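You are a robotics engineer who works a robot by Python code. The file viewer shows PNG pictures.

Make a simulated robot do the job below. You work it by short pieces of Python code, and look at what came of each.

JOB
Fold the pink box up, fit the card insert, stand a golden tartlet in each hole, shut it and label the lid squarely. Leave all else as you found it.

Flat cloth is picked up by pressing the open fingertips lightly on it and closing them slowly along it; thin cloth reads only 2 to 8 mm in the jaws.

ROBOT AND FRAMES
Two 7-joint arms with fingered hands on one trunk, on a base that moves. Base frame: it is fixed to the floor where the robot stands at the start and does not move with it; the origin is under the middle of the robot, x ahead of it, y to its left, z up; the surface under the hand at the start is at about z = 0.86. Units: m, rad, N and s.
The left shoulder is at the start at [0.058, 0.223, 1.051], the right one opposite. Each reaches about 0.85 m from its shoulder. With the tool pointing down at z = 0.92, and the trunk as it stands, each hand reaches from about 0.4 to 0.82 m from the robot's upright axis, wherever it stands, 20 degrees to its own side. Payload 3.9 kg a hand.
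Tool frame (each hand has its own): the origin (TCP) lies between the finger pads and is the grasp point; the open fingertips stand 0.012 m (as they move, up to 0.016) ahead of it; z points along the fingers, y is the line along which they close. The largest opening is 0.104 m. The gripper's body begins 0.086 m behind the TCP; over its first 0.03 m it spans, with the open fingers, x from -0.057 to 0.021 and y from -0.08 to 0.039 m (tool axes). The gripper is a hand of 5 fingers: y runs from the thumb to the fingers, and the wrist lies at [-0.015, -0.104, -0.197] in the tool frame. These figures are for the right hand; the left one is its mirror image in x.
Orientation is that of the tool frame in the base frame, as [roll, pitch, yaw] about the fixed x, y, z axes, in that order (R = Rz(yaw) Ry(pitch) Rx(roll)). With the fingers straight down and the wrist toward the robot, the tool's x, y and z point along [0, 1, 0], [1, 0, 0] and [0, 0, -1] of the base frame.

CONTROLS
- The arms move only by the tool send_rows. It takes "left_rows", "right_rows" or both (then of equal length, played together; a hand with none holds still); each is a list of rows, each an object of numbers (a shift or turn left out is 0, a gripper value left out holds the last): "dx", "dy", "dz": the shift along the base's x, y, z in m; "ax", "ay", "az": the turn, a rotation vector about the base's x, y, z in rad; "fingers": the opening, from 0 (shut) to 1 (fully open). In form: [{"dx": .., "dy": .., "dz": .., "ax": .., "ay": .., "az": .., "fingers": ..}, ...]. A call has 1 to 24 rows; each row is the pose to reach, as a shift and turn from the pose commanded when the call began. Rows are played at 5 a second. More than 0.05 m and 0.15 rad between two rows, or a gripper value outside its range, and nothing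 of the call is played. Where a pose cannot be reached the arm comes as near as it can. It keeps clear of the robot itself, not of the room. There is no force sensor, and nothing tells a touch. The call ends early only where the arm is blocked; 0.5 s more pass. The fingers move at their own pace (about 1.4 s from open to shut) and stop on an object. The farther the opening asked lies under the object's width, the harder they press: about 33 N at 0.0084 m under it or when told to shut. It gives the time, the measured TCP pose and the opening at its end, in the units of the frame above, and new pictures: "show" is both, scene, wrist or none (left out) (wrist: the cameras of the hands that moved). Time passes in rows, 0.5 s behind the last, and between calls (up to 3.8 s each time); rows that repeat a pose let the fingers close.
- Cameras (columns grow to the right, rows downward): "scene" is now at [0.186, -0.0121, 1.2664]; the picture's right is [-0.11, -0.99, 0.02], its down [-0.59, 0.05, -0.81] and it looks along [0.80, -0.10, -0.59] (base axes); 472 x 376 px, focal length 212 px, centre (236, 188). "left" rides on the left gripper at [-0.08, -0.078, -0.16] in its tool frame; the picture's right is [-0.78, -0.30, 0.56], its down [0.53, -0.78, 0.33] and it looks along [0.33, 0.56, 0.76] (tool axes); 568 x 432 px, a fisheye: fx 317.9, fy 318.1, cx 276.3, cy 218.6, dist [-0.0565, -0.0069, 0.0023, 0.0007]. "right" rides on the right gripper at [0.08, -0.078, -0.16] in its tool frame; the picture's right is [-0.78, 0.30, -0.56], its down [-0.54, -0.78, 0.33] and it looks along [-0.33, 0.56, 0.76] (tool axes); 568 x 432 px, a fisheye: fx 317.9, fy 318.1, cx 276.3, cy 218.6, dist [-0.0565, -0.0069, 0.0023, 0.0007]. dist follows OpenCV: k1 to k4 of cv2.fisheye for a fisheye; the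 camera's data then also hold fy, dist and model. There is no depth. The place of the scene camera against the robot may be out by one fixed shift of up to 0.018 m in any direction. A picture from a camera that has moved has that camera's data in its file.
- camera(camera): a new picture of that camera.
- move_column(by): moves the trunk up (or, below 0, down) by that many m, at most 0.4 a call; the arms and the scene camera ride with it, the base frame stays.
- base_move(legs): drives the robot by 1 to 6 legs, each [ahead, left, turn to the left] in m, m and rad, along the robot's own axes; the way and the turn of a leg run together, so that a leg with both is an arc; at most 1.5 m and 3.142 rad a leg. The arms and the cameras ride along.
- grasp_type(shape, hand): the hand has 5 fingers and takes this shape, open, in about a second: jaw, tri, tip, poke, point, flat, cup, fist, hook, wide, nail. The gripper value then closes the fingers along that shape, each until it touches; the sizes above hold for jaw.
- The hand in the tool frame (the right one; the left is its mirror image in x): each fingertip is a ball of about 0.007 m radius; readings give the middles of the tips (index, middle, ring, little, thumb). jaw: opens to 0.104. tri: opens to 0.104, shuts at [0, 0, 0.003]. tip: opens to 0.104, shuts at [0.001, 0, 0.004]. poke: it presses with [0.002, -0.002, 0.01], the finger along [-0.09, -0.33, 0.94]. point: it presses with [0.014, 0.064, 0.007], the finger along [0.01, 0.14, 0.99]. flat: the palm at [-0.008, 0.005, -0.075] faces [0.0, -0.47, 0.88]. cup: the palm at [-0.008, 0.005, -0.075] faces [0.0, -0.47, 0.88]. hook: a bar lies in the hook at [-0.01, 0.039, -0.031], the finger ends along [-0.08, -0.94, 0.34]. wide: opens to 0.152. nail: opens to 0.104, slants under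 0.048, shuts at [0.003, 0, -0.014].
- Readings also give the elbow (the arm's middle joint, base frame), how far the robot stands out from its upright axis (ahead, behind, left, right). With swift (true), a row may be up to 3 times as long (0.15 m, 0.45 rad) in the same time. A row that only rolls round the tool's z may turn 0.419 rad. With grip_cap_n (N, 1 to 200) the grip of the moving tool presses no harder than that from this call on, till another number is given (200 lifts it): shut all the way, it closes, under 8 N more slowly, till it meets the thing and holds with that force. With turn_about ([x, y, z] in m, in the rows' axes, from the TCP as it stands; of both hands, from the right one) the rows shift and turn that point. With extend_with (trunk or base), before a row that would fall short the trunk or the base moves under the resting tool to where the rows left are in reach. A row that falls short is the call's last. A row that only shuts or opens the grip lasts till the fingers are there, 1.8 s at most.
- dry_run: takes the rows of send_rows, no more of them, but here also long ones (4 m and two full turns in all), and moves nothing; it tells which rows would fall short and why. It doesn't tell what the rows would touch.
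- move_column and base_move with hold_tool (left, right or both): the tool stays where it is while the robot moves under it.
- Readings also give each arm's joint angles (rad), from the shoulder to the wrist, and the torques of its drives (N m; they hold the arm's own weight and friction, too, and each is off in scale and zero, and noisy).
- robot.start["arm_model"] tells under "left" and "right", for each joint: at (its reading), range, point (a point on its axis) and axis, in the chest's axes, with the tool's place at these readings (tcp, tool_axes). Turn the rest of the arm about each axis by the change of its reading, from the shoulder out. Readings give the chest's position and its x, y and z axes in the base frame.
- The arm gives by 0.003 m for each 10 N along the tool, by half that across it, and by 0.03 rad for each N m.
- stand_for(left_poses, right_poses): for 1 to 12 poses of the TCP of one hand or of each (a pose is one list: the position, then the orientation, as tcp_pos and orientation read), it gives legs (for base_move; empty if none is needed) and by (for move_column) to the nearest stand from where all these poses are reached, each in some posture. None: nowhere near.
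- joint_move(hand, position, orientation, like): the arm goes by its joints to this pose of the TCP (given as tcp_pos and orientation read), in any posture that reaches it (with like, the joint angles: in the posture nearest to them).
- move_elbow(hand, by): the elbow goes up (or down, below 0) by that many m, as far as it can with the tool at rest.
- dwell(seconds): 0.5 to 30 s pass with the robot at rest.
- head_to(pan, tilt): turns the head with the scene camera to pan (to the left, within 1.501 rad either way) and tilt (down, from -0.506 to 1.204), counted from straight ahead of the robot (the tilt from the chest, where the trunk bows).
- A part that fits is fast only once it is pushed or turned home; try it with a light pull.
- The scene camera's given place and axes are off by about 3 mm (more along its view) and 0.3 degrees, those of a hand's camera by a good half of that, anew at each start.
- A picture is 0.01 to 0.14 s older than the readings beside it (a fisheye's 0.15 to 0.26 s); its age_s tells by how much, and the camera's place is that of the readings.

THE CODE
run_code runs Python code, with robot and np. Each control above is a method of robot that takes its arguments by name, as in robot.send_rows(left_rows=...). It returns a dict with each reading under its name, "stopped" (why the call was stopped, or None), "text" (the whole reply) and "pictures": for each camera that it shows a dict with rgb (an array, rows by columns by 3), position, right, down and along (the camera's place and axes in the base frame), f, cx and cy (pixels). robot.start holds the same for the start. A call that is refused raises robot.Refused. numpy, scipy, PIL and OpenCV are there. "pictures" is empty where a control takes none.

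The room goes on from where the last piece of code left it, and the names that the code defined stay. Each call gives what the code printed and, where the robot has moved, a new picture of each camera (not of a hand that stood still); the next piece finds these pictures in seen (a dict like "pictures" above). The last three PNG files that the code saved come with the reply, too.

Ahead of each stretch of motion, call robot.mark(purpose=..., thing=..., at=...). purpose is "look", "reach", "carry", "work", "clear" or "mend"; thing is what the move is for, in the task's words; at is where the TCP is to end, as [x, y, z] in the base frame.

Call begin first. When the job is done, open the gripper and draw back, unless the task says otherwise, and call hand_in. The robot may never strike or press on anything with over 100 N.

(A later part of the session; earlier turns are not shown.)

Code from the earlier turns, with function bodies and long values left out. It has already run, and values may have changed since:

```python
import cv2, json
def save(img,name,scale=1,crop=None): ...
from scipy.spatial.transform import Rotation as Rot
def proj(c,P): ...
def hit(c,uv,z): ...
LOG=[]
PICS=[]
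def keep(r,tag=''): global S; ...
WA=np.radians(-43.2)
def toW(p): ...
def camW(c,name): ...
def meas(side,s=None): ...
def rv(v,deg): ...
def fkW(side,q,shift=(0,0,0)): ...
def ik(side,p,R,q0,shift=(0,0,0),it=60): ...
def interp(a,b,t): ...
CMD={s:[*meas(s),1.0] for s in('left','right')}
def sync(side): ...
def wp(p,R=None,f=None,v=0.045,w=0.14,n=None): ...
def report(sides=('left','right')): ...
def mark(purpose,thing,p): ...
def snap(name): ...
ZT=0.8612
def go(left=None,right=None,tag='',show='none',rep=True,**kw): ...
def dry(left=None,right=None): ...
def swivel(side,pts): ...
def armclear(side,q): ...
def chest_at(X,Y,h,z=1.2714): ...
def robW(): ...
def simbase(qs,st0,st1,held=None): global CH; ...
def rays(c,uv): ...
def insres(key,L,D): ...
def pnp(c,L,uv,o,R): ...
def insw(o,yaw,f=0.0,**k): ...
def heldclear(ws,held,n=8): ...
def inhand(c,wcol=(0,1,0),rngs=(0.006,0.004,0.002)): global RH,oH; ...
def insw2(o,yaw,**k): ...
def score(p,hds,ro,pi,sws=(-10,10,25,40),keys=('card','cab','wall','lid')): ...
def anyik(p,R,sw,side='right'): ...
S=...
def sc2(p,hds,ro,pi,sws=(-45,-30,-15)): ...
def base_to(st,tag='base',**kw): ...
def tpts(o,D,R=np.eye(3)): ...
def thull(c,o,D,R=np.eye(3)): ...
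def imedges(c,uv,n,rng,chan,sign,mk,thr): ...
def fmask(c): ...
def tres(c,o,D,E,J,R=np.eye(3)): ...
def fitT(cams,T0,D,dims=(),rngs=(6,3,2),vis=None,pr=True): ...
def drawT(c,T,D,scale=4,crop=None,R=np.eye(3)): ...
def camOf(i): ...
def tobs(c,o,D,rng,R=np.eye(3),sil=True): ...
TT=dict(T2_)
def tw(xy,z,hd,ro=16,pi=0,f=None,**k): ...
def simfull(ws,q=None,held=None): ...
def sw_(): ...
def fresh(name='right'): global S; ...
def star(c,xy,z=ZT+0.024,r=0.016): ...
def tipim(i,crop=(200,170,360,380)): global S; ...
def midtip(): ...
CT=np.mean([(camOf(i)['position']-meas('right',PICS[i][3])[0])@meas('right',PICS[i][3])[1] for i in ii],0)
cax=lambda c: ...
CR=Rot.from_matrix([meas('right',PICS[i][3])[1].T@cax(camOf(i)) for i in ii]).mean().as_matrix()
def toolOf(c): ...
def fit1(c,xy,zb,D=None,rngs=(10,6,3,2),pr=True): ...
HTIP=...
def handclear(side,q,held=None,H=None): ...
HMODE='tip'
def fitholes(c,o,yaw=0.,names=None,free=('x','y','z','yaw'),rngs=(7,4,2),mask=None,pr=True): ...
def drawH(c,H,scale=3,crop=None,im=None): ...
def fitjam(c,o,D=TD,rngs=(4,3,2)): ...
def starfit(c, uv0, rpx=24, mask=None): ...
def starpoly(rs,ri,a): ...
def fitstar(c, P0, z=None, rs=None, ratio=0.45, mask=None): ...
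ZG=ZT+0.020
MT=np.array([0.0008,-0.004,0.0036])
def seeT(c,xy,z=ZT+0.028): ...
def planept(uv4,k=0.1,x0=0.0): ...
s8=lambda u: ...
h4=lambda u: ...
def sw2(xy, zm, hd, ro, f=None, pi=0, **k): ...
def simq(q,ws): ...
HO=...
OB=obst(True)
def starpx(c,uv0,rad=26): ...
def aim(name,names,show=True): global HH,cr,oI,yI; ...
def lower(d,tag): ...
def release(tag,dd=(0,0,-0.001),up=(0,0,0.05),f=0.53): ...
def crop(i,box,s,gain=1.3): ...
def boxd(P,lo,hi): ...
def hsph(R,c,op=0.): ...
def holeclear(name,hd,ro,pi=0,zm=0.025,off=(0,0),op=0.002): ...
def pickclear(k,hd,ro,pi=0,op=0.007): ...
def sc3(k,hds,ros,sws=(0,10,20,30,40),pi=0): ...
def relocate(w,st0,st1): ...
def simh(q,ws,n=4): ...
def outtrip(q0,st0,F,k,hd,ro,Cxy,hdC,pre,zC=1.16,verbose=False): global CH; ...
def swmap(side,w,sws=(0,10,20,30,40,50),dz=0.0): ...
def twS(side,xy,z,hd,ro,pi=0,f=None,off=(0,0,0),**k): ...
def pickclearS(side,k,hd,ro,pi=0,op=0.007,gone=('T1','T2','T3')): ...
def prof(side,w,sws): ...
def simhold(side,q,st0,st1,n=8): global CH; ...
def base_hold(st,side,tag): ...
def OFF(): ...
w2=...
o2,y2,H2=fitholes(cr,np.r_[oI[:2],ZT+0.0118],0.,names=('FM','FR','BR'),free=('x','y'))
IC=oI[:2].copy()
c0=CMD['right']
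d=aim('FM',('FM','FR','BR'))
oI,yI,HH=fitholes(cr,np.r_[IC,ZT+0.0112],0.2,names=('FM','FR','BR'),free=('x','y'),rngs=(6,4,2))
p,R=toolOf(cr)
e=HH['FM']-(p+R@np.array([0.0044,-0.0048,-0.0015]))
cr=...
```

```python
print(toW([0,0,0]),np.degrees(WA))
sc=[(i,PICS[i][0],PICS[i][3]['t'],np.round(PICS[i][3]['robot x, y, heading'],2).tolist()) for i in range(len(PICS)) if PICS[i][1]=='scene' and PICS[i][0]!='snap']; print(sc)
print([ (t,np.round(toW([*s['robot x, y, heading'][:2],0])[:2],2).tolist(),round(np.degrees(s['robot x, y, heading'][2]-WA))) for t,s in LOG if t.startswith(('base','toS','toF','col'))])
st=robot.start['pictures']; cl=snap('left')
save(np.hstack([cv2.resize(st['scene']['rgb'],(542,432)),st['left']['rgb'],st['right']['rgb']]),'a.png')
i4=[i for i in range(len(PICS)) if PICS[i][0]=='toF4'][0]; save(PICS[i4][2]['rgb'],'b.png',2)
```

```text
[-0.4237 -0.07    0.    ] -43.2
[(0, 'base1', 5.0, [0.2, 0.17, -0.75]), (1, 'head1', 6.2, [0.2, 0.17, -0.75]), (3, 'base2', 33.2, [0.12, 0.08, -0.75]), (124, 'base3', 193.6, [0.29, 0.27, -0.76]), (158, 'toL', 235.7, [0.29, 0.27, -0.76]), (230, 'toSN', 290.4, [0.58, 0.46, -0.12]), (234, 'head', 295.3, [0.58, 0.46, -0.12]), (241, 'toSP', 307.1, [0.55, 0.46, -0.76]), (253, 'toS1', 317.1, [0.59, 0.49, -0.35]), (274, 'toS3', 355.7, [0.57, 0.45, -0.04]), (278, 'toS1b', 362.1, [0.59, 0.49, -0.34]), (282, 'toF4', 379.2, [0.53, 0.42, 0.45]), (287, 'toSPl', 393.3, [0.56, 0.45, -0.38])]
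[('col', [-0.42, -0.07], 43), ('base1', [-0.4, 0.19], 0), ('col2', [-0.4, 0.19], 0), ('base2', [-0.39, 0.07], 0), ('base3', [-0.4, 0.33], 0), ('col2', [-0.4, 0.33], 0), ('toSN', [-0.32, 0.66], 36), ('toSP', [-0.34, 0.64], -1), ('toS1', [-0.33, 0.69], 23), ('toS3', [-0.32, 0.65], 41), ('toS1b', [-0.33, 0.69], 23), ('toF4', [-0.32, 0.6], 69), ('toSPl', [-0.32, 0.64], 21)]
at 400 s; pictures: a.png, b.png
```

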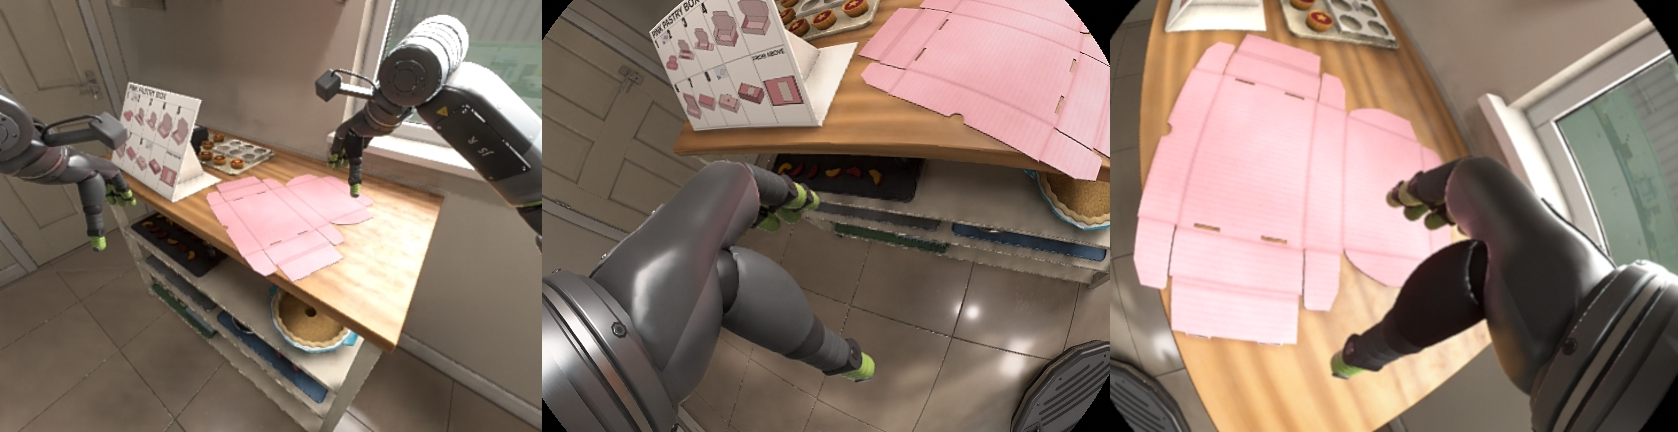

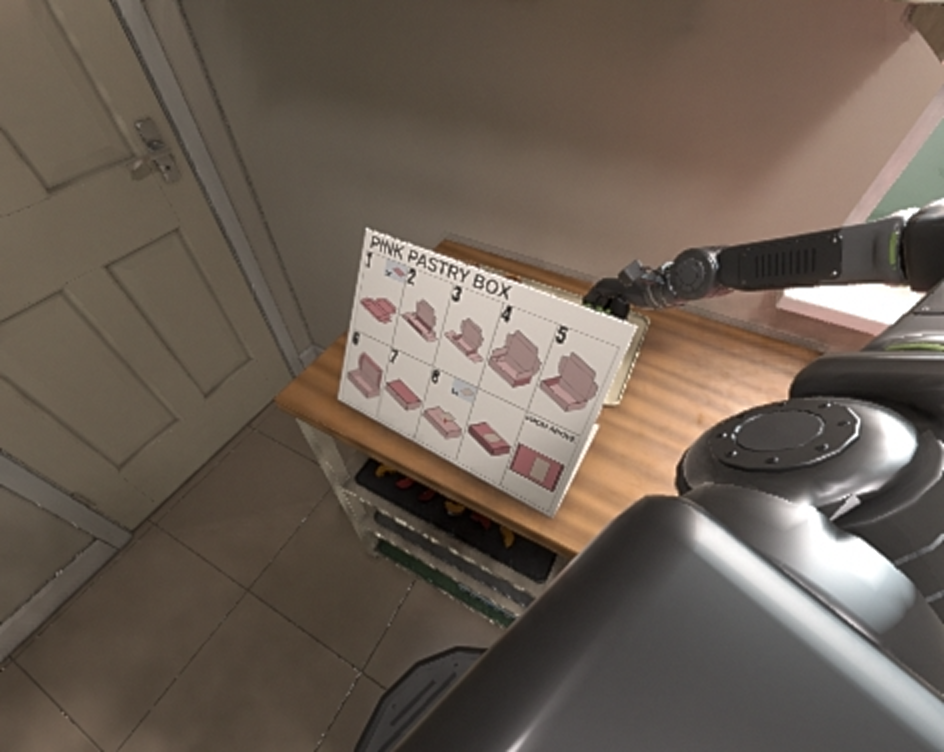

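```python
robot.mark(purpose='look',thing='floor beside the counter',at=[float(v) for v in S['right_tcp_pos']])
r=keep(robot.head_to(pan=1.5,tilt=0.55),'headL'); cs=camW(r['pictures']['scene'],'scene')
im=cv2.resize(cs['rgb'],None,fx=2,fy=2,interpolation=cv2.INTER_CUBIC); im=np.clip(im*1.5,0,255).astype(np.uint8)
for X in(-1.4,-1.0,-0.6):
    for Y in(0.8,1.1,1.4,1.7):
        P=np.array([X,Y,0.]); 
        if (P-cs['position'])@cs['along']>0.2:
            uv=(proj(cs,P)*2).astype(int); cv2.circle(im,tuple(int(v) for v in uv),3,(255,0,0),-1); cv2.putText(im,'%.1f,%.1f'%(X,Y),tuple(int(v) for v in uv),0,0.45,(255,255,0))
save(im,'a.png')
```

```text
at 402 s; pictures: scene, a.png
```

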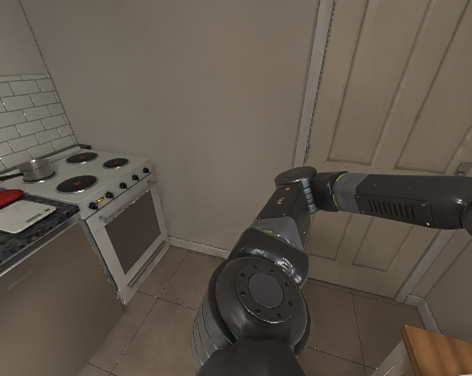

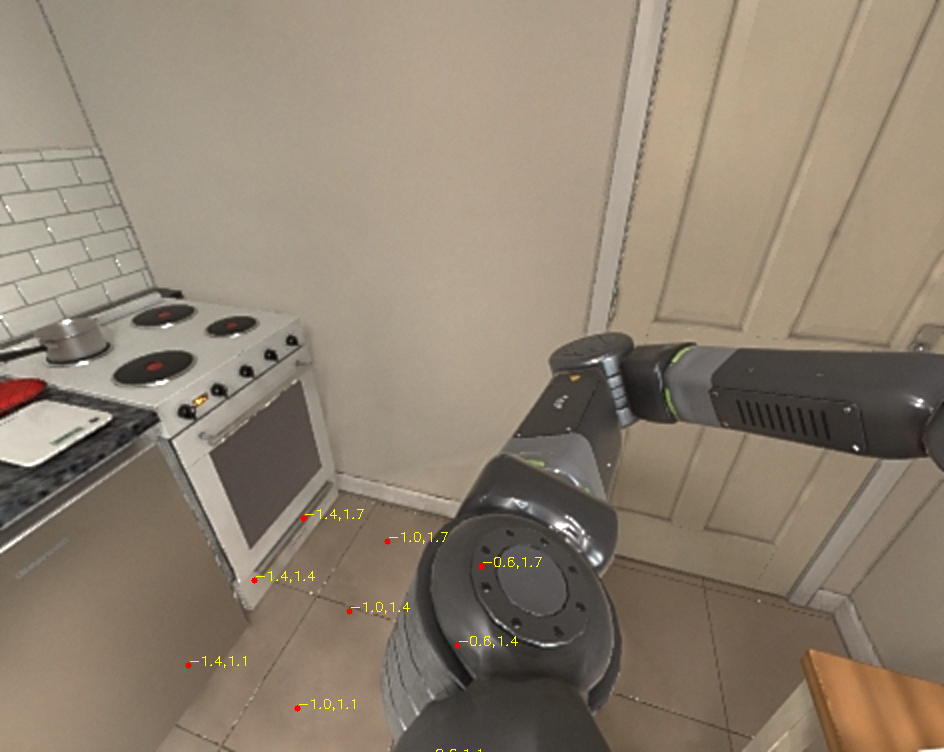

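```python
print('BR(left) mirror',[(-hd,-ro,holeclear('BL',hd,ro)) for ro in(8,16) for hd in(-35,-40,-45)])
print('FR(left) mirror',[(-hd,-ro,holeclear('FL',hd,ro)) for ro in(8,) for hd in(38,42,46,50,-45)])
def handclear(side,q,held=None,H=None):
    p,R,pts,_=fkW(side,q); sx=-1 if side=='left' else 1
    H=(HTIP if HMODE=='tip' else np.array([[x,y,z] for x in(-0.05,0.018) for y in(-0.06,0,0.065) for z in(0.003,-0.05)]))*[sx,1,1]
    if held is not None: H=np.vstack([H,held])
    H=p+H@R.T
    return {k:round(float(T.query(H)[0].min()-0.009),3) for k,T in OB.items()}
def simS(side,q,ws,n=4):
    cur=fkW(side,q)[:2]; q=np.array(q,float); c={}; mm=9; ee=0; q6=-9
    for w in ws:
        for t in np.linspace(0,1,n+1)[1:]:
            q,e,m,pts=ik(side,*interp(cur,(w['p'],w['R']),t),q); mm=min(mm,m); ee=max(ee,e); q6=max(q6,q[5])
            for k,v in list(armclear(side,q)[0].items())+list(handclear(side,q).items()): c[k]=min(c.get(k,9),v)
        cur=(w['p'],w['R'])
    return q,{k:v for k,v in c.items() if v<0.12},round(float(mm),2),round(float(ee),3),round(float(q6),2),round(swivel(side,pts))
def twL(xy,z,hd,ro,**k): return twS('left',xy,z,hd,ro,off=OFFL,**k)
OFFL=np.array([0,0,-0.002])
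def rfw(st,a,l,z,hd,ro,side='left',f=None): return twS(side,np.array(st[:2])+(rv([0,0,1],st[2])@[a,l,0])[:2],z,hd+st[2],ro,f=f)
(x,y),h=robW(); st0=(x,y,h); qL=np.array(S['left_joint angles']); qR=np.array(S['right_joint angles'])
FL5=(-0.317,1.12,-68)
CLr=(0.31,0.35,1.18,15,-10)
a=simS('left',qL,[rfw(st0,*CLr)]); print('toCarry',a[0].round(1),a[1:])
wsR=[tw([0.09,0.26],0.99,38,20),rfw(st0,0.36,-0.27,1.16,10,5,'right')]
b=simS('right',qR,wsR); print('park',b[0].round(1),b[1:],fkW('right',b[0])[2][3])
print(simbase({'left':a[0],'right':b[0]},st0,FL5))
for FL5 in[(-0.317,1.12,-68),(-0.317,1.08,-72),(-0.317,1.14,-76)]:
    CH=chest_at(*FL5); print(FL5,fkW('left',a[0])[0].round(3))
    for k,hd,ro in(('T6',-50,-14),('T5',-52,-8)):
        dn=[twL([0.30,1.0],1.17,-52,ro),twL([0.42,TT[k][1]+0.005],1.02,hd,ro),twL(TT[k],ZT+0.075,hd,ro),twL(TT[k],ZG,hd,ro)]
        c=simS('left',a[0],dn); print('  ',k,c[0].round(1),c[1:])
CH=None
```

```text
BR(left) mirror [(35, -8, {'L': (0.0051, 10), 'B': (-0.0008, 3)}), (40, -8, {'L': (0.0021, 10), 'B': (0.0017, 3)}), (45, -8, {'L': (-0.0007, 10), 'B': (0.0045, 3)}), (35, -16, {'L': (0.0082, 9), 'B': (0.0013, 2)}), (40, -16, {'L': (0.005, 9), 'B': (0.0039, 1)}), (45, -16, {'L': (0.0021, 9), 'B': (0.0066, 1)})]
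FR(left) mirror [(-38, -8, {'L': (0.0042, 3), 'F': (-0.0014, 9)}), (-42, -8, {'L': (0.0017, 3), 'F': (0.0005, 9)}), (-46, -8, {'L': (-0.0006, 3), 'F': (0.0026, 9)}), (-50, -8, {'L': (-0.0028, 3), 'F': (0.0049, 9)}), (45, -8, {'L': (-0.0007, 10), 'F': (0.0005, 9)})]
toCarry [ 1.2  1.8 -0.8  2.4  1.5 -1.3  1. ] ({}, 0.1, 0.0, -1.27, -6)
park [ 1.1  1.3 -0.7  2.3  1.4 -1.4  0.8] ({'card': 0.104, 'lid': 0.048}, 0.2, 0.0, -0.7, -18) [-0.0361  0.1718  1.2416]
{'larmcard': 0.128, 'lhandcard': 0.06, 'rhandcard': 0.099, 'Xmax': np.float64(-0.317)}
(-0.317, 1.12, -68) [0.13  0.962 1.182]
   T6 [ 0.7  1.3 -1.1  0.6  2.5 -0.7 -0.8] ({'card': 0.032, 'cab': -0.007, 'wall': 0.036}, 0.22, 0.0, -0.67, 22)
   T5 [ 0.9  1.1 -1.1  0.6  2.  -0.7 -0.6] ({'card': 0.032, 'cab': 0.004, 'wall': 0.043}, 0.21, 0.0, -0.7, 5)
(-0.317, 1.08, -72) [0.117 0.892 1.182]
   T6 [-0.2  1.3 -0.2  0.7  2.5 -0.8 -0.9] ({'card': 0.034, 'cab': -0.007, 'wall': 0.036}, 0.0, 0.036, -0.71, 18)
   T5 [ 0.9  1.3 -1.5  0.8  2.5 -0.6 -0.7] ({'card': 0.034, 'cab': 0.004, 'wall': 0.043}, 0.18, 0.0, -0.56, 30)
(-0.317, 1.14, -76) [0.103 0.922 1.182]
   T6 [-0.2  1.4 -0.3  0.7  2.5 -0.7 -0.8] ({'card': 0.031, 'cab': -0.007, 'wall': 0.036}, 0.0, 0.036, -0.64, 20)
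   T5 [ 0.9  1.3 -1.5  0.7  2.5 -0.6 -0.6] ({'card': 0.033, 'cab': 0.004, 'wall': 0.043}, 0.19, 0.0, -0.56, 28)
at 402 s; pictures: none, as the robot has not moved
```

```python
out=[]
for CLr in[(0.38,0.30,1.175,15,-8),(0.38,0.36,1.175,20,-8),(0.36,0.40,1.175,25,-5)]:
  a=simS('left',qL,[rfw(st0,*CLr)])
  for FL5 in[(-0.317,1.14,-62),(-0.317,1.17,-68),(-0.317,1.20,-72)]:
    sb=simbase({'left':a[0]},st0,FL5); sb.pop('Xmax'); CH=chest_at(*FL5); p0=fkW('left',a[0])[0]; row=[]
    for k,hd,ro in(('T6',-50,-15),('T5',-52,-10)):
        dn=[twL([0.275,1.0],1.165,-42,-5),twL([0.34,1.01],1.07,-45,-7),twL([0.44,TT[k][1]*0.7+0.3],1.0,hd,ro),twL(TT[k],ZT+0.075,hd,ro),twL(TT[k],ZG,hd,ro)]
        c=simS('left',a[0],dn); row.append((k,c[0].round(1).tolist(),c[1:]))
    CH=None; print(CLr,FL5,p0.round(2),a[2],sb); [print('    ',r) for r in row]
```

```text
(0.38, 0.3, 1.175, 15, -8) (-0.317, 1.14, -62) [0.13 0.94 1.18] 0.21 {'larmcard': 0.126, 'larmcab': 0.125, 'lhandcard': 0.056}
     ('T6', [0.9, 1.0, -1.0, 0.4, 2.2, -0.9, -0.8], ({'card': 0.029, 'cab': 0.042, 'wall': 0.035}, 0.28, 0.0, -0.76, 0))
     ('T5', [1.0, 0.8, -0.8, 0.3, 1.7, -0.8, -0.6], ({'card': 0.016, 'cab': 0.042, 'wall': 0.041}, 0.13, 0.014, -0.84, 152))
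(0.38, 0.3, 1.175, 15, -8) (-0.317, 1.17, -68) [0.11 0.93 1.18] 0.21 {'larmcard': 0.133, 'larmcab': 0.104, 'lhandcard': 0.074}
     ('T6', [0.8, 1.2, -1.2, 0.5, 2.4, -0.8, -0.8], ({'card': 0.025, 'cab': 0.042, 'wall': 0.035}, 0.27, 0.0, -0.69, 16))
     ('T5', [1.0, 0.9, -1.0, 0.2, 1.9, -0.8, -0.7], ({'card': 0.02, 'cab': 0.042, 'wall': 0.041}, 0.17, 0.005, -0.78, 164))
(0.38, 0.3, 1.175, 15, -8) (-0.317, 1.2, -72) [0.09 0.93 1.18] 0.21 {'larmcard': 0.14, 'larmcab': 0.096, 'lhandcard': 0.089}
     ('T6', [0.8, 1.2, -1.3, 0.5, 2.5, -0.7, -0.7], ({'card': 0.024, 'cab': 0.042, 'wall': 0.035}, 0.27, 0.0, -0.66, 22))
     ('T5', [1.0, 0.9, -0.9, 0.3, 1.9, -0.8, -0.6], ({'card': 0.023, 'cab': 0.042, 'wall': 0.041}, 0.14, 0.007, -0.76, 165))
(0.38, 0.36, 1.175, 20, -8) (-0.317, 1.14, -62) [0.19 0.97 1.18] 0.24 {'larmcard': 0.114, 'larmcab': 0.14, 'lhandcard': 0.028, 'lhandcab': 0.131}
     ('T6', [0.9, 1.0, -1.0, 0.4, 2.2, -0.9, -0.8], ({'card': 0.031, 'cab': 0.042, 'wall': 0.035}, 0.34, 0.0, -0.76, 0))
     ('T5', [1.0, 0.8, -0.8, 0.3, 1.7, -0.8, -0.6], ({'card': 0.016, 'cab': 0.042, 'wall': 0.041}, 0.13, 0.014, -0.84, 152))
(0.38, 0.36, 1.175, 20, -8) (-0.317, 1.17, -68) [0.17 0.95 1.18] 0.24 {'larmcard': 0.116, 'larmcab': 0.123, 'lhandcard': 0.033, 'lhandcab': 0.146}
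     ('T6', [0.8, 1.2, -1.2, 0.5, 2.4, -0.8, -0.8], ({'card': 0.027, 'cab': 0.042, 'wall': 0.035}, 0.33, 0.0, -0.69, 16))
     ('T5', [1.0, 0.9, -0.9, 0.2, 1.9, -0.8, -0.7], ({'card': 0.02, 'cab': 0.042, 'wall': 0.041}, 0.17, 0.005, -0.78, 164))
(0.38, 0.36, 1.175, 20, -8) (-0.317, 1.2, -72) [0.15 0.95 1.18] 0.24 {'larmcard': 0.119, 'larmcab': 0.114, 'lhandcard': 0.042}
     ('T6', [0.8, 1.2, -1.3, 0.5, 2.5, -0.7, -0.7], ({'card': 0.026, 'cab': 0.042, 'wall': 0.035}, 0.33, 0.0, -0.66, 22))
     ('T5', [1.0, 0.9, -0.9, 0.3, 1.9, -0.8, -0.6], ({'card': 0.023, 'cab': 0.042, 'wall': 0.041}, 0.14, 0.007, -0.76, 165))
(0.36, 0.4, 1.175, 25, -5) (-0.317, 1.14, -62) [0.21 1.01 1.18] 0.22 {'larmcard': 0.115, 'larmcab': 0.121, 'lhandcard': 0.029, 'lhandcab': 0.113}
     ('T6', [0.9, 1.0, -1.0, 0.4, 2.2, -0.9, -0.8], ({'card': 0.033, 'cab': 0.042, 'wall': 0.035}, 0.34, 0.0, -0.76, 0))
     ('T5', [1.0, 0.8, -0.8, 0.3, 1.7, -0.8, -0.6], ({'card': 0.016, 'cab': 0.042, 'wall': 0.041}, 0.13, 0.014, -0.84, 152))
(0.36, 0.4, 1.175, 25, -5) (-0.317, 1.17, -68) [0.19 0.99 1.18] 0.22 {'larmcard': 0.115, 'larmcab': 0.133, 'lhandcard': 0.03, 'lhandcab': 0.124}
     ('T6', [0.8, 1.2, -1.2, 0.5, 2.4, -0.8, -0.8], ({'card': 0.03, 'cab': 0.042, 'wall': 0.035}, 0.33, 0.0, -0.69, 16))
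     ('T5', [1.0, 0.9, -1.0, 0.2, 1.9, -0.8, -0.7], ({'card': 0.02, 'cab': 0.042, 'wall': 0.041}, 0.17, 0.005, -0.78, 164))
(0.36, 0.4, 1.175, 25, -5) (-0.317, 1.2, -72) [0.18 0.98 1.18] 0.22 {'larmcard': 0.116, 'larmcab': 0.128, 'lhandcard': 0.03, 'lhandcab': 0.134}
     ('T6', [0.8, 1.2, -1.3, 0.5, 2.5, -0.7, -0.7], ({'card': 0.031, 'cab': 0.042, 'wall': 0.035}, 0.33, 0.0, -0.66, 22))
     ('T5', [1.0, 0.9, -0.9, 0.3, 1.9, -0.8, -0.6], ({'card': 0.023, 'cab': 0.042, 'wall': 0.041}, 0.14, 0.007, -0.76, 165))
at 402 s; pictures: none, as the robot has not moved
```

```python
CLr=(0.36,0.36,1.18,20,-6)
a=simS('left',qL,[rfw(st0,*CLr)]); print(a[0].round(1),a[1:])
def dnpath(k,hd,ro): return [twL([0.275,1.01],1.168,-42,-5),twL([0.345,1.02],1.075,-45,-7),twL([0.44,TT[k][1]*0.7+0.305],1.0,hd,ro),twL(TT[k],ZT+0.075,hd,ro),twL(TT[k],ZG,hd,ro)]
for FL5 in[(-0.317,1.12,-66),(-0.317,1.10,-66),(-0.317,1.12,-70),(-0.317,1.10,-70),(-0.317,1.08,-64)]:
    sb=simbase({'left':a[0]},st0,FL5); sb.pop('Xmax'); CH=chest_at(*FL5); p0=fkW('left',a[0])[0]; row=[]
    for k,hd,ro in(('T6',-48,-14),('T5',-50,-9)):
        dn=dnpath(k,hd,ro); c=simS('left',a[0],dn); u=simS('left',c[0],dn[::-1][1:]+[rfw(FL5,*CLr)]); row.append((k,c[0].round(1).tolist(),c[1:],'up',u[0].round(1).tolist(),u[2:]))
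    CH=None; print(FL5,p0.round(2),sb); [print('    ',r) for r in row]
qC=u[0]
for PL in[(-0.39,0.26,0),(-0.39,0.15,0),(-0.37,0.05,-10),(-0.37,0.15,-15),(-0.36,0.25,-25),(-0.36,0.10,-25)]:
    CH=chest_at(*PL); p0=fkW('left',a[0])[0]; row=[]
    for nm,hd,ro in(('BR',40,-14),('FR',-43,-9)):
        ws=[twL([0.10,0.22 if PL[1]<0.2 else 0.27],1.0,hd*0.7,ro),twL(HO[nm],ZT+0.078,hd,ro),twL(HO[nm],ZT+0.025,hd,ro)]
        c=simS('left',a[0],ws); row.append((nm,c[0].round(1).tolist(),c[1:]))
    CH=None; print(PL,p0.round(2)); [print('    ',r) for r in row]
```

```text
[ 1.2  1.5 -0.8  2.3  1.3 -1.5  1.1] ({}, 0.21, 0.0, -1.41, -13)
(-0.317, 1.12, -66) [0.16 0.94 1.18] {'larmcard': 0.123, 'larmcab': 0.122, 'lhandcard': 0.039, 'lhandcab': 0.145}
     ('T6', [0.8, 1.3, -1.3, 0.6, 2.5, -0.7, -0.8], ({'card': 0.032, 'cab': 0.036, 'wall': 0.037}, 0.27, 0.0, -0.67, 23), 'up', [1.1, 1.5, -0.6, 2.3, 1.3, -1.5, 1.1], (0.23, 0.0, -0.66, -14))
     ('T5', [1.0, 1.0, -1.2, 0.5, 2.0, -0.7, -0.5], ({'card': 0.032, 'cab': 0.036, 'wall': 0.042}, 0.27, 0.0, -0.71, 4), 'up', [1.3, 1.5, -0.8, 2.3, 1.3, -1.5, 1.1], (0.23, 0.0, -0.71, -13))
(-0.317, 1.1, -66) [0.16 0.92 1.18] {'larmcard': 0.123, 'larmcab': 0.115, 'lhandcard': 0.038, 'lhandcab': 0.145}
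     ('T6', [0.7, 1.3, -1.2, 0.7, 2.5, -0.7, -0.8], ({'card': 0.032, 'cab': 0.036, 'wall': 0.037}, 0.26, 0.0, -0.67, 23), 'up', [0.2, 2.0, -0.0, 2.3, 1.5, -1.1, 1.2], (0.23, 0.0, -0.58, 15))
     ('T5', [1.0, 1.1, -1.3, 0.6, 2.1, -0.7, -0.6], ({'card': 0.032, 'cab': 0.036, 'wall': 0.042}, 0.26, 0.0, -0.67, 10), 'up', [1.3, 1.5, -0.8, 2.3, 1.3, -1.5, 1.1], (0.23, 0.0, -0.67, -13))
(-0.317, 1.12, -70) [0.15 0.9  1.18] {'larmcard': 0.125, 'larmcab': 0.099, 'lhandcard': 0.045}
     ('T6', [0.5, 1.4, -1.0, 0.7, 2.5, -0.7, -0.8], ({'card': 0.031, 'cab': 0.036, 'wall': 0.037}, 0.25, 0.0, -0.64, 24), 'up', [0.2, 2.2, -0.1, 2.3, 1.5, -0.9, 1.2], (0.19, 0.0, -0.18, 28))
     ('T5', [0.9, 1.2, -1.4, 0.6, 2.3, -0.6, -0.6], ({'card': 0.031, 'cab': 0.036, 'wall': 0.042}, 0.25, 0.0, -0.62, 18), 'up', [1.3, 1.5, -0.8, 2.3, 1.3, -1.5, 1.1], (0.23, 0.0, -0.62, -13))
(-0.317, 1.1, -70) [0.15 0.88 1.18] {'larmcard': 0.125, 'larmcab': 0.095, 'lhandcard': 0.044}
     ('T6', [0.3, 1.4, -0.7, 0.7, 2.5, -0.7, -0.8], ({'card': 0.031, 'cab': 0.036, 'wall': 0.037}, 0.15, 0.0, -0.65, 22), 'up', [0.2, 2.0, -0.1, 2.3, 1.5, -1.0, 1.2], (0.21, 0.0, -0.25, 19))
     ('T5', [1.0, 1.2, -1.5, 0.7, 2.4, -0.6, -0.6], ({'card': 0.031, 'cab': 0.036, 'wall': 0.042}, 0.24, 0.0, -0.59, 24), 'up', [1.3, 1.5, -0.8, 2.3, 1.3, -1.5, 1.1], (0.23, 0.0, -0.59, -13))
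(-0.317, 1.08, -64) [0.17 0.91 1.18] {'larmcard': 0.122, 'larmcab': 0.12, 'lhandcard': 0.036, 'lhandcab': 0.14}
     ('T6', [0.7, 1.3, -1.2, 0.6, 2.5, -0.7, -0.8], ({'card': 0.033, 'cab': 0.036, 'wall': 0.037}, 0.26, 0.0, -0.69, 22), 'up', [0.2, 1.8, 0.1, 2.3, 1.4, -1.3, 1.2], (0.23, 0.0, -0.62, 1))
     ('T5', [1.0, 1.1, -1.3, 0.6, 2.1, -0.7, -0.6], ({'card': 0.033, 'cab': 0.036, 'wall': 0.042}, 0.26, 0.0, -0.68, 10), 'up', [1.3, 1.5, -0.8, 2.3, 1.3, -1.5, 1.1], (0.23, 0.0, -0.69, -13))
(-0.39, 0.26, 0) [-0.03  0.63  1.18]
     ('BR', [1.1, -0.1, -1.5, 1.0, 0.4, -1.4, 2.0], ({'lid': 0.004}, 0.17, 0.0, -1.39, -17))
     ('FR', [1.0, 0.2, -1.3, 1.3, 1.0, -0.9, 0.4], ({'lid': 0.05}, 0.21, 0.0, -0.88, -24))
(-0.39, 0.15, 0) [-0.03  0.52  1.18]
     ('BR', [1.0, 0.2, -1.3, 1.3, 0.3, -1.4, 1.9], ({'lid': 0.004}, 0.19, 0.0, -1.44, -23))
     ('FR', [1.0, 0.5, -1.2, 1.5, 1.1, -0.9, 0.2], ({'lid': 0.05}, 0.23, 0.0, -0.86, -20))
(-0.37, 0.05, -10) [0.05 0.35 1.18]
     ('BR', [0.9, 0.7, -1.2, 1.7, 0.4, -1.5, 2.0], ({'lid': 0.004}, 0.18, 0.0, -1.45, -16))
     ('FR', [0.8, 1.0, -1.2, 1.8, 1.2, -0.7, 0.2], ({'lid': 0.05}, 0.23, 0.0, -0.7, -5))
(-0.37, 0.15, -15) [0.08 0.41 1.18]
     ('BR', [1.1, 0.6, -1.5, 1.7, 0.4, -1.5, 2.2], ({'lid': 0.004}, 0.15, 0.0, -1.55, -10))
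     ('FR', [0.8, 0.9, -1.2, 1.8, 0.9, -0.8, 0.5], ({'lid': 0.05}, 0.21, 0.0, -0.79, -10))
(-0.36, 0.25, -25) [0.12 0.43 1.18]
     ('BR', [1.3, 0.5, -1.8, 1.6, 0.7, -1.5, 2.5], ({'lid': 0.004}, 0.11, 0.0, -1.55, 7))
     ('FR', [0.8, 0.8, -1.3, 1.9, 0.7, -0.9, 0.9], ({'card': 0.102, 'lid': 0.05}, 0.18, 0.0, -0.89, -12))
(-0.36, 0.1, -25) [0.12 0.28 1.18]
     ('BR', [0.8, 0.9, -1.3, 1.9, 0.4, -1.6, 2.2], ({'lid': 0.004}, 0.06, 0.0, -1.48, -8))
     ('FR', [0.7, 1.3, -1.3, 2.0, 0.9, -0.6, 0.7], ({'lid': 0.05}, 0.18, 0.0, -0.58, 8))
at 402 s; pictures: none, as the robot has not moved
```

```python
F6=(-0.317,1.14,-64)
sync('left'); CMD['left'][2]=1.0
wl=[rfw(st0,*CLr,f=0.66)]; wsR=[tw([0.09,0.26],0.99,38,20),rfw(st0,0.36,-0.27,1.16,10,5,'right')]
assert dry(left=wl,right=wsR)
mark('clear','golden tartlet',wsR[-1]['p'])
r=keep(robot.grasp_type(shape='tip',hand='left'),'tipL'); sync('left'); CMD['left'][2]=1.0
r=go(left=wl,right=wsR,tag='parkR')
qL=np.array(S['left_joint angles']); qR=np.array(S['right_joint angles']); (x,y),h=robW(); st0=(x,y,h)
sb=simbase({'left':qL,'right':qR},st0,F6); print(sb); assert min(v for k,v in sb.items() if k!='Xmax')>0.025 and sb['Xmax']<-0.315
mark('reach','golden tartlet',np.r_[TT['T6'],ZG])
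r=base_to(F6,'toF6'); print(S['t'],r['stopped']); report(['left'])
cl=snap('left'); save(cl,'a.png',2)
```

```text
left every row is in reach
right every row is in reach
parkR rows 9 t 406.5
left tcp [-0.1115  1.1105  1.1825] meas-cmd mm [ 0.9  0.4 -1. ] rot deg [-0.  -0.3  0.1] w 0.0718 q [1.218, 1.55, -0.798, 2.295, 1.312, -1.503, 1.11] elbow [-0.48  1.17  1.28]
   tips [[-0.0798, 1.1371, 1.1787], [-0.1244, 1.1192, 1.2286], [-0.1378, 1.129, 1.2347], [-0.1463, 1.1367, 1.24], [-0.1422, 1.0829, 1.1789]]
right tcp [0.1115 0.5157 1.1659] meas-cmd mm [-6.8 -5.1  2.4] rot deg [ 0.1 -0.2  0.2] w 0.0559 q [-0.007, 2.07, 0.126, 2.349, 1.606, -0.744, 0.82] elbow [-0.1   0.18  1.43]
   tips [[0.1402, 0.5343, 1.1619], [0.1146, 0.5023, 1.2128], [0.12, 0.4862, 1.2185], [0.1259, 0.4766, 1.2248], [0.0809, 0.4968, 1.1627]]
{'larmcard': 0.123, 'larmcab': 0.142, 'lhandcard': 0.038, 'lhandcab': 0.142, 'rhandcard': 0.11, 'Xmax': np.float64(-0.317)}
robot [-0.3325  1.1369] -60.39076935965284
410.6 None
left tcp [0.163  1.0052 1.1837] meas-cmd mm [ 0.5 -0.8 -1. ] rot deg [-0.3  0.   0.1] w 0.0718 q [1.218, 1.548, -0.798, 2.295, 1.312, -1.503, 1.11] elbow [0.16 1.38 1.28]
   tips [[0.194, 0.9778, 1.1799], [0.1696, 1.0193, 1.2298], [0.1774, 1.034, 1.2359], [0.1837, 1.0435, 1.2411], [0.131, 1.0313, 1.1801]]
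at 411 s; pictures: scene, right, left, a.png
```

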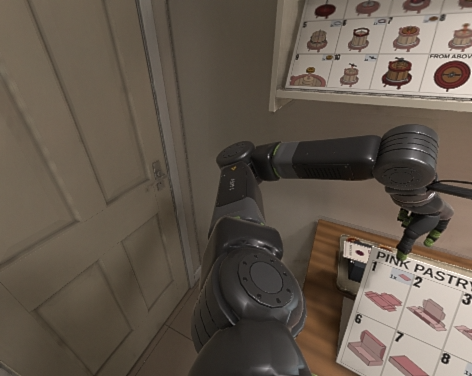

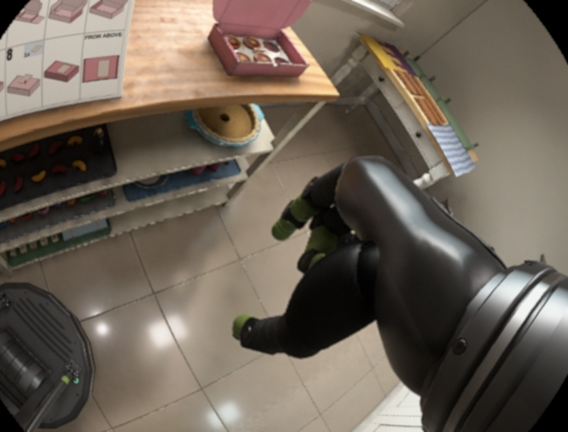

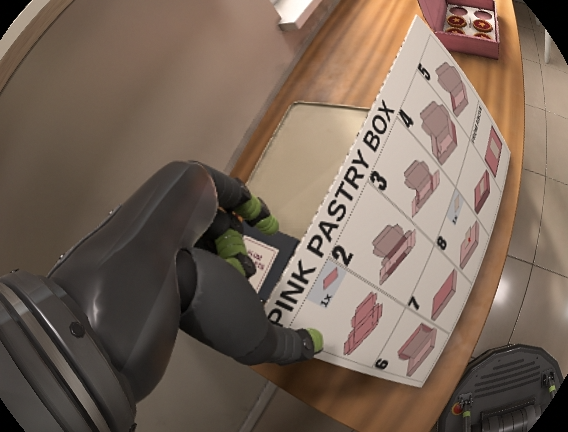

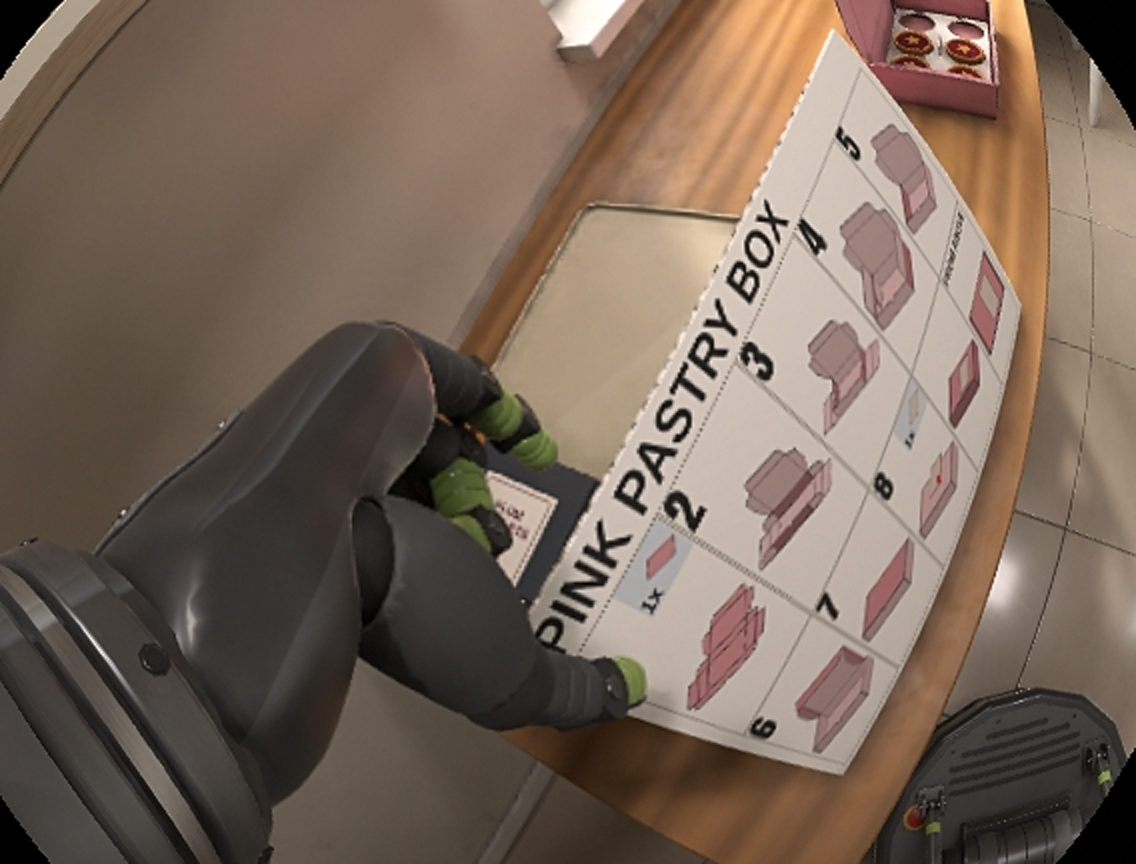

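```python
qL=np.array(S['left_joint angles'])
for P in([0.178,0.636,1.128],[0.03,0.645,ZT],[0.205,1.054,1.126]): print(P,(proj(cl,np.array(P))*2+0.5).round(0))
print(hit(cl,[833/2,30/2],1.128),hit(cl,[1021/2,300/2],ZT+0.002),hit(cl,[845/2,773/2],ZT+0.002))
for hd,ro in((-48,-14),(-45,-12),(-44,-10)):
    dn=dnpath('T6',hd,ro); c=simS('left',qL,dn); print(hd,ro,pickclearS('left','T6',hd,ro,gone=('T1','T2','T3','T4')),c[0].round(2),c[1:]); dry(left=dn)
```

```text
[0.178, 0.636, 1.128] [834.  20.]
[0.03, 0.645, 0.8612] [1021.  302.]
[0.205, 1.054, 1.126] [503. 652.]
[0.1759 0.6508 1.128 ] [0.0302 0.6448 0.8632] [0.0535 1.0679 0.8632]
-48 -14 0.0213 [ 0.92  0.93 -0.68  0.28  1.78 -0.93 -0.76] ({'card': 0.033, 'cab': 0.036, 'wall': 0.037}, 0.17, 0.012, -0.82, 152)
left left hand would fall short: row 5 (row 5: the arm is stretched; short by 0.022 m and 0.0 rad; the last pose is in reach with the trunk moved by -0.05 m; with extend_with the robot looks for a place from which the rows are in reach)
-45 -12 0.0179 [ 0.96  0.94 -0.93  0.28  1.95 -0.84 -0.71] ({'card': 0.033, 'cab': 0.036, 'wall': 0.04}, 0.24, 0.0, -0.8, -10)
left every row is in reach
-44 -10 0.0152 [ 0.9   1.   -0.95  0.44  1.9  -0.77 -0.58] ({'card': 0.033, 'cab': 0.036, 'wall': 0.042}, 0.3, 0.0, -0.77, -6)
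left every row is in reach
at 411 s; pictures: scene
```

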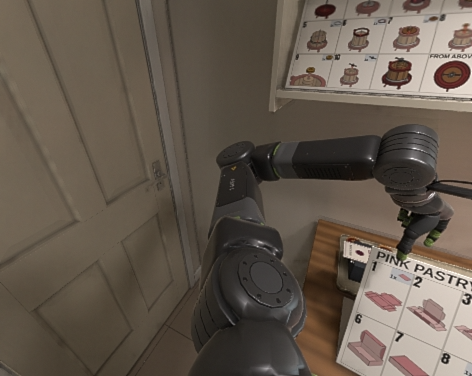

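```python
ii=[i for i in range(len(PICS)) if PICS[i][1]=='left' and PICS[i][0]=='snap'][-25:]
CTs={'right':CT,'left':np.median([(camOf(i)['position']-meas('left',PICS[i][3])[0])@meas('left',PICS[i][3])[1] for i in ii],0)}
CRs={'right':CR,'left':Rot.from_matrix([meas('left',PICS[i][3])[1].T@cax(camOf(i)) for i in ii]).mean().as_matrix()}; print(CTs)
def toolOfS(c,side): R=cax(c)@CRs[side].T; return np.array(c['position'])-R@CTs[side],R
MTL=MT*[-1,1,1]
def seeTL(c,xy,z=ZT+0.028):
    P,r,m_,n=fitstar(c,np.r_[xy[:2],0],z=z); p,R=toolOfS(c,'left'); m=p+R@MTL
    print('star',(P-[0,0,ZT]).round(4),'rs %.2f d %.3f mad %.2f n %d'%(r*1000,np.linalg.norm(P-c['position']),m_,n),'mid',(m-[0,0,ZT]).round(4)); return P,m
OFFL=np.array([0,0,0.])
dn=dnpath('T6',-43,-11); dn[3]=twL(TT['T6'],ZG+0.04,-43,-11); c=simS('left',qL,dn); print(c[0].round(2),c[1:]); assert dry(left=dn)
r=go(left=dn[:-1],tag='hovT6'); qL=np.array(S['left_joint angles']); print(armclear('left',qL)[0],swivel('left',fkW('left',qL)[2]))
cl=snap('left'); P,m=seeTL(cl,TT['T6']); d=np.r_[P[:2],ZG]-m; print(d); save(cl,'a.png',2)
```

```text
{'right': array([ 0.0778, -0.0815, -0.1584]), 'left': array([-0.0782, -0.0766, -0.1586])}
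[ 0.9   1.   -0.95  0.44  1.91 -0.77 -0.56] ({'card': 0.033, 'cab': 0.035, 'wall': 0.042}, 0.3, 0.0, -0.77, -6)
left every row is in reach
hovT6 rows 12 t 414.3
left tcp [0.4855 1.0325 0.9214] meas-cmd mm [-3.4  0.1 -3.2] rot deg [-0.1  0.   0.2] w 0.0719 q [0.888, 1.133, -0.967, 0.679, 1.836, -0.766, -0.368] elbow [0.18 1.27 1.19]
   tips [[0.5149, 1.0033, 0.9176], [0.4955, 1.0489, 0.9661], [0.5043, 1.0635, 0.9708], [0.5113, 1.073, 0.9751], [0.4547, 1.06, 0.918]]
{'card': 0.131, 'cab': 0.15, 'wall': 0.07, 'lid': 0.632} -3.5122655374179668
star [0.4856 1.0356 0.028 ] rs 12.71 d 0.222 mad 0.15 n 40 mid [0.483  1.0333 0.0577]
[ 0.0025  0.0023 -0.0377]
at 414 s; pictures: scene, left, a.png
```

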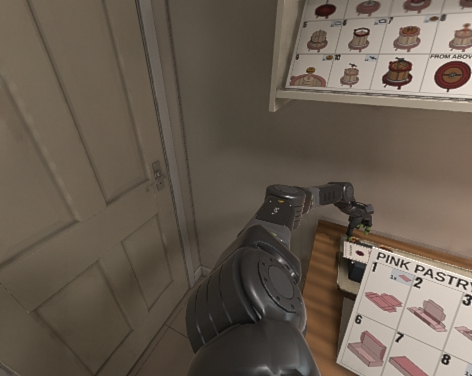

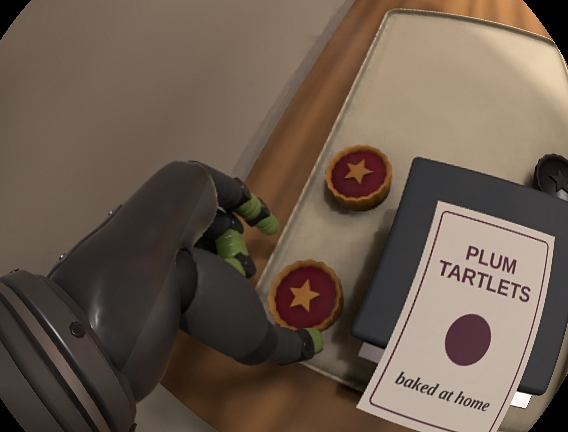

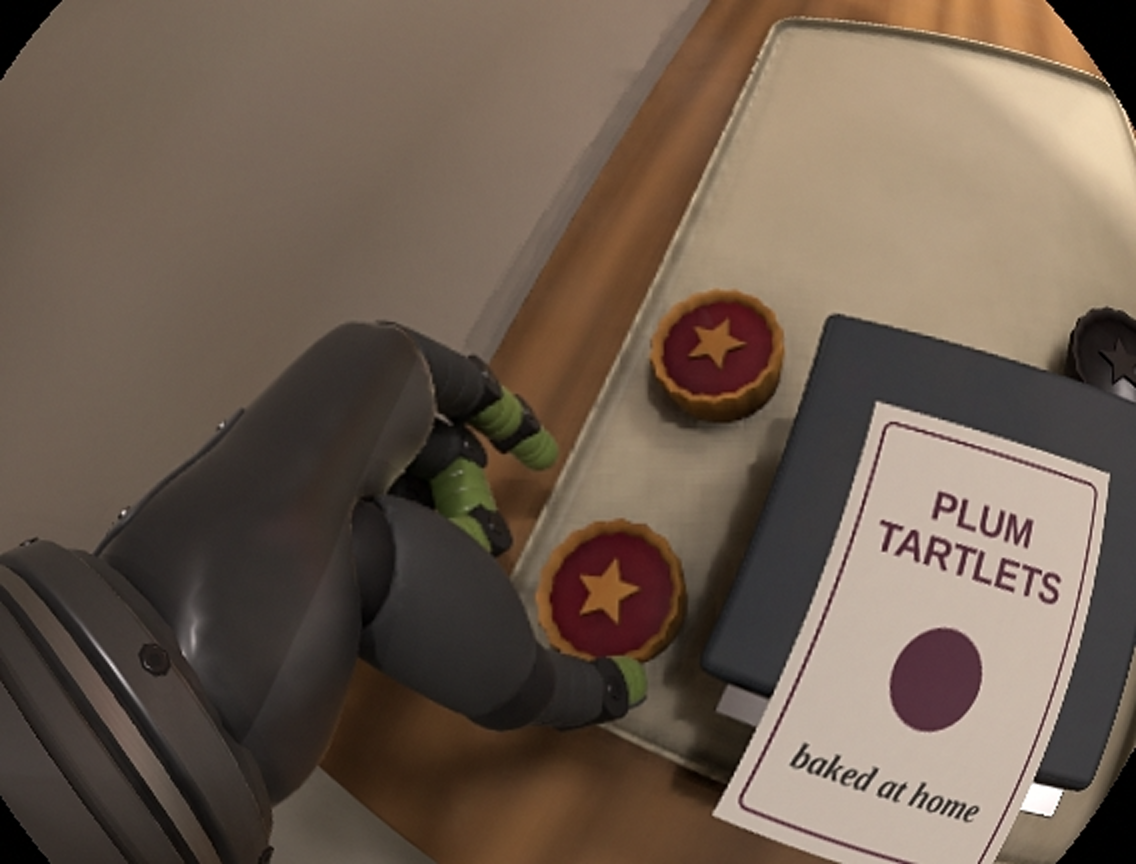

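```python
def pickL(k,d,tag):
    global cl,sHL,P,m
    c0=CMD['left']; assert dry(left=[wp(c0[0]+d,c0[1])])
    r=go(left=[wp(c0[0]+d*[1,1,0.5],f=0.62,n=1),wp(c0[0]+d,n=1)],tag='at'+tag)
    cl=snap('left'); P,m=seeTL(cl,TT[k]); d=np.r_[P[:2],ZG+0.0005]-m; print(d)
    if np.linalg.norm(d[:2])<0.006 and abs(d[2])<0.006:
        c0=CMD['left']; big=np.linalg.norm(d)>0.0025; p1=c0[0]+d*0.9*big
        r=go(left=([wp(p1,n=1)] if big else [])+[wp(p1,f=0.0,n=1)],tag='grip'+tag,grip_cap_n=4)
        cl=snap('left'); P,m=seeTL(cl,TT[k]); p,R=toolOfS(cl,'left'); sHL=(P-p)@R; print(sHL.round(4),S['left_fingertips'])
    save(cl,'a.png',4,(150,150,390,400))
pickL('T6',d,'T6')
```

```text
left every row is in reach
atT6 rows 2 t 415.2
left tcp [0.4926 1.0344 0.8843] meas-cmd mm [ 1.2 -0.2 -2.6] rot deg [-0.1  0.1  0.2] w 0.0666 q [0.883, 1.009, -0.906, 0.45, 1.888, -0.773, -0.562] elbow [0.18 1.24 1.17]
   tips [[0.5208, 1.0071, 0.8806], [0.5027, 1.0508, 0.929], [0.5115, 1.0655, 0.9337], [0.5195, 1.0747, 0.936], [0.4637, 1.0605, 0.8809]]
star [0.4874 1.0331 0.028 ] rs 13.08 d 0.186 mad 0.19 n 40 mid [0.4874 1.0357 0.0185]
[-0.0001 -0.0026  0.002 ]
gripT6 rows 2 t 416.8
left tcp [0.4919 1.0323 0.8856] meas-cmd mm [ 0.5  0.  -3.1] rot deg [-0.1  0.   0.2] w 0.0498 q [0.888, 1.009, -0.909, 0.457, 1.88, -0.773, -0.55] elbow [0.18 1.24 1.17]
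   tips [[0.5122, 1.0104, 0.8808], [0.5014, 1.0477, 0.9323], [0.5115, 1.0638, 0.9381], [0.5177, 1.073, 0.9425], [0.4656, 1.0554, 0.8822]]
star [0.4893 1.0306 0.028 ] rs 13.13 d 0.189 mad 0.27 n 40 mid [0.4881 1.0327 0.0222]
[-0.0026 -0.0017 -0.002 ] [[-0.0012, 0.0298, 0.0051], [0.0085, -0.0035, -0.0492], [0.0257, -0.007, -0.0585], [0.0356, -0.0087, -0.0649], [-0.0002, -0.035, 0.0035]]
at 417 s; pictures: scene, left, a.png
```

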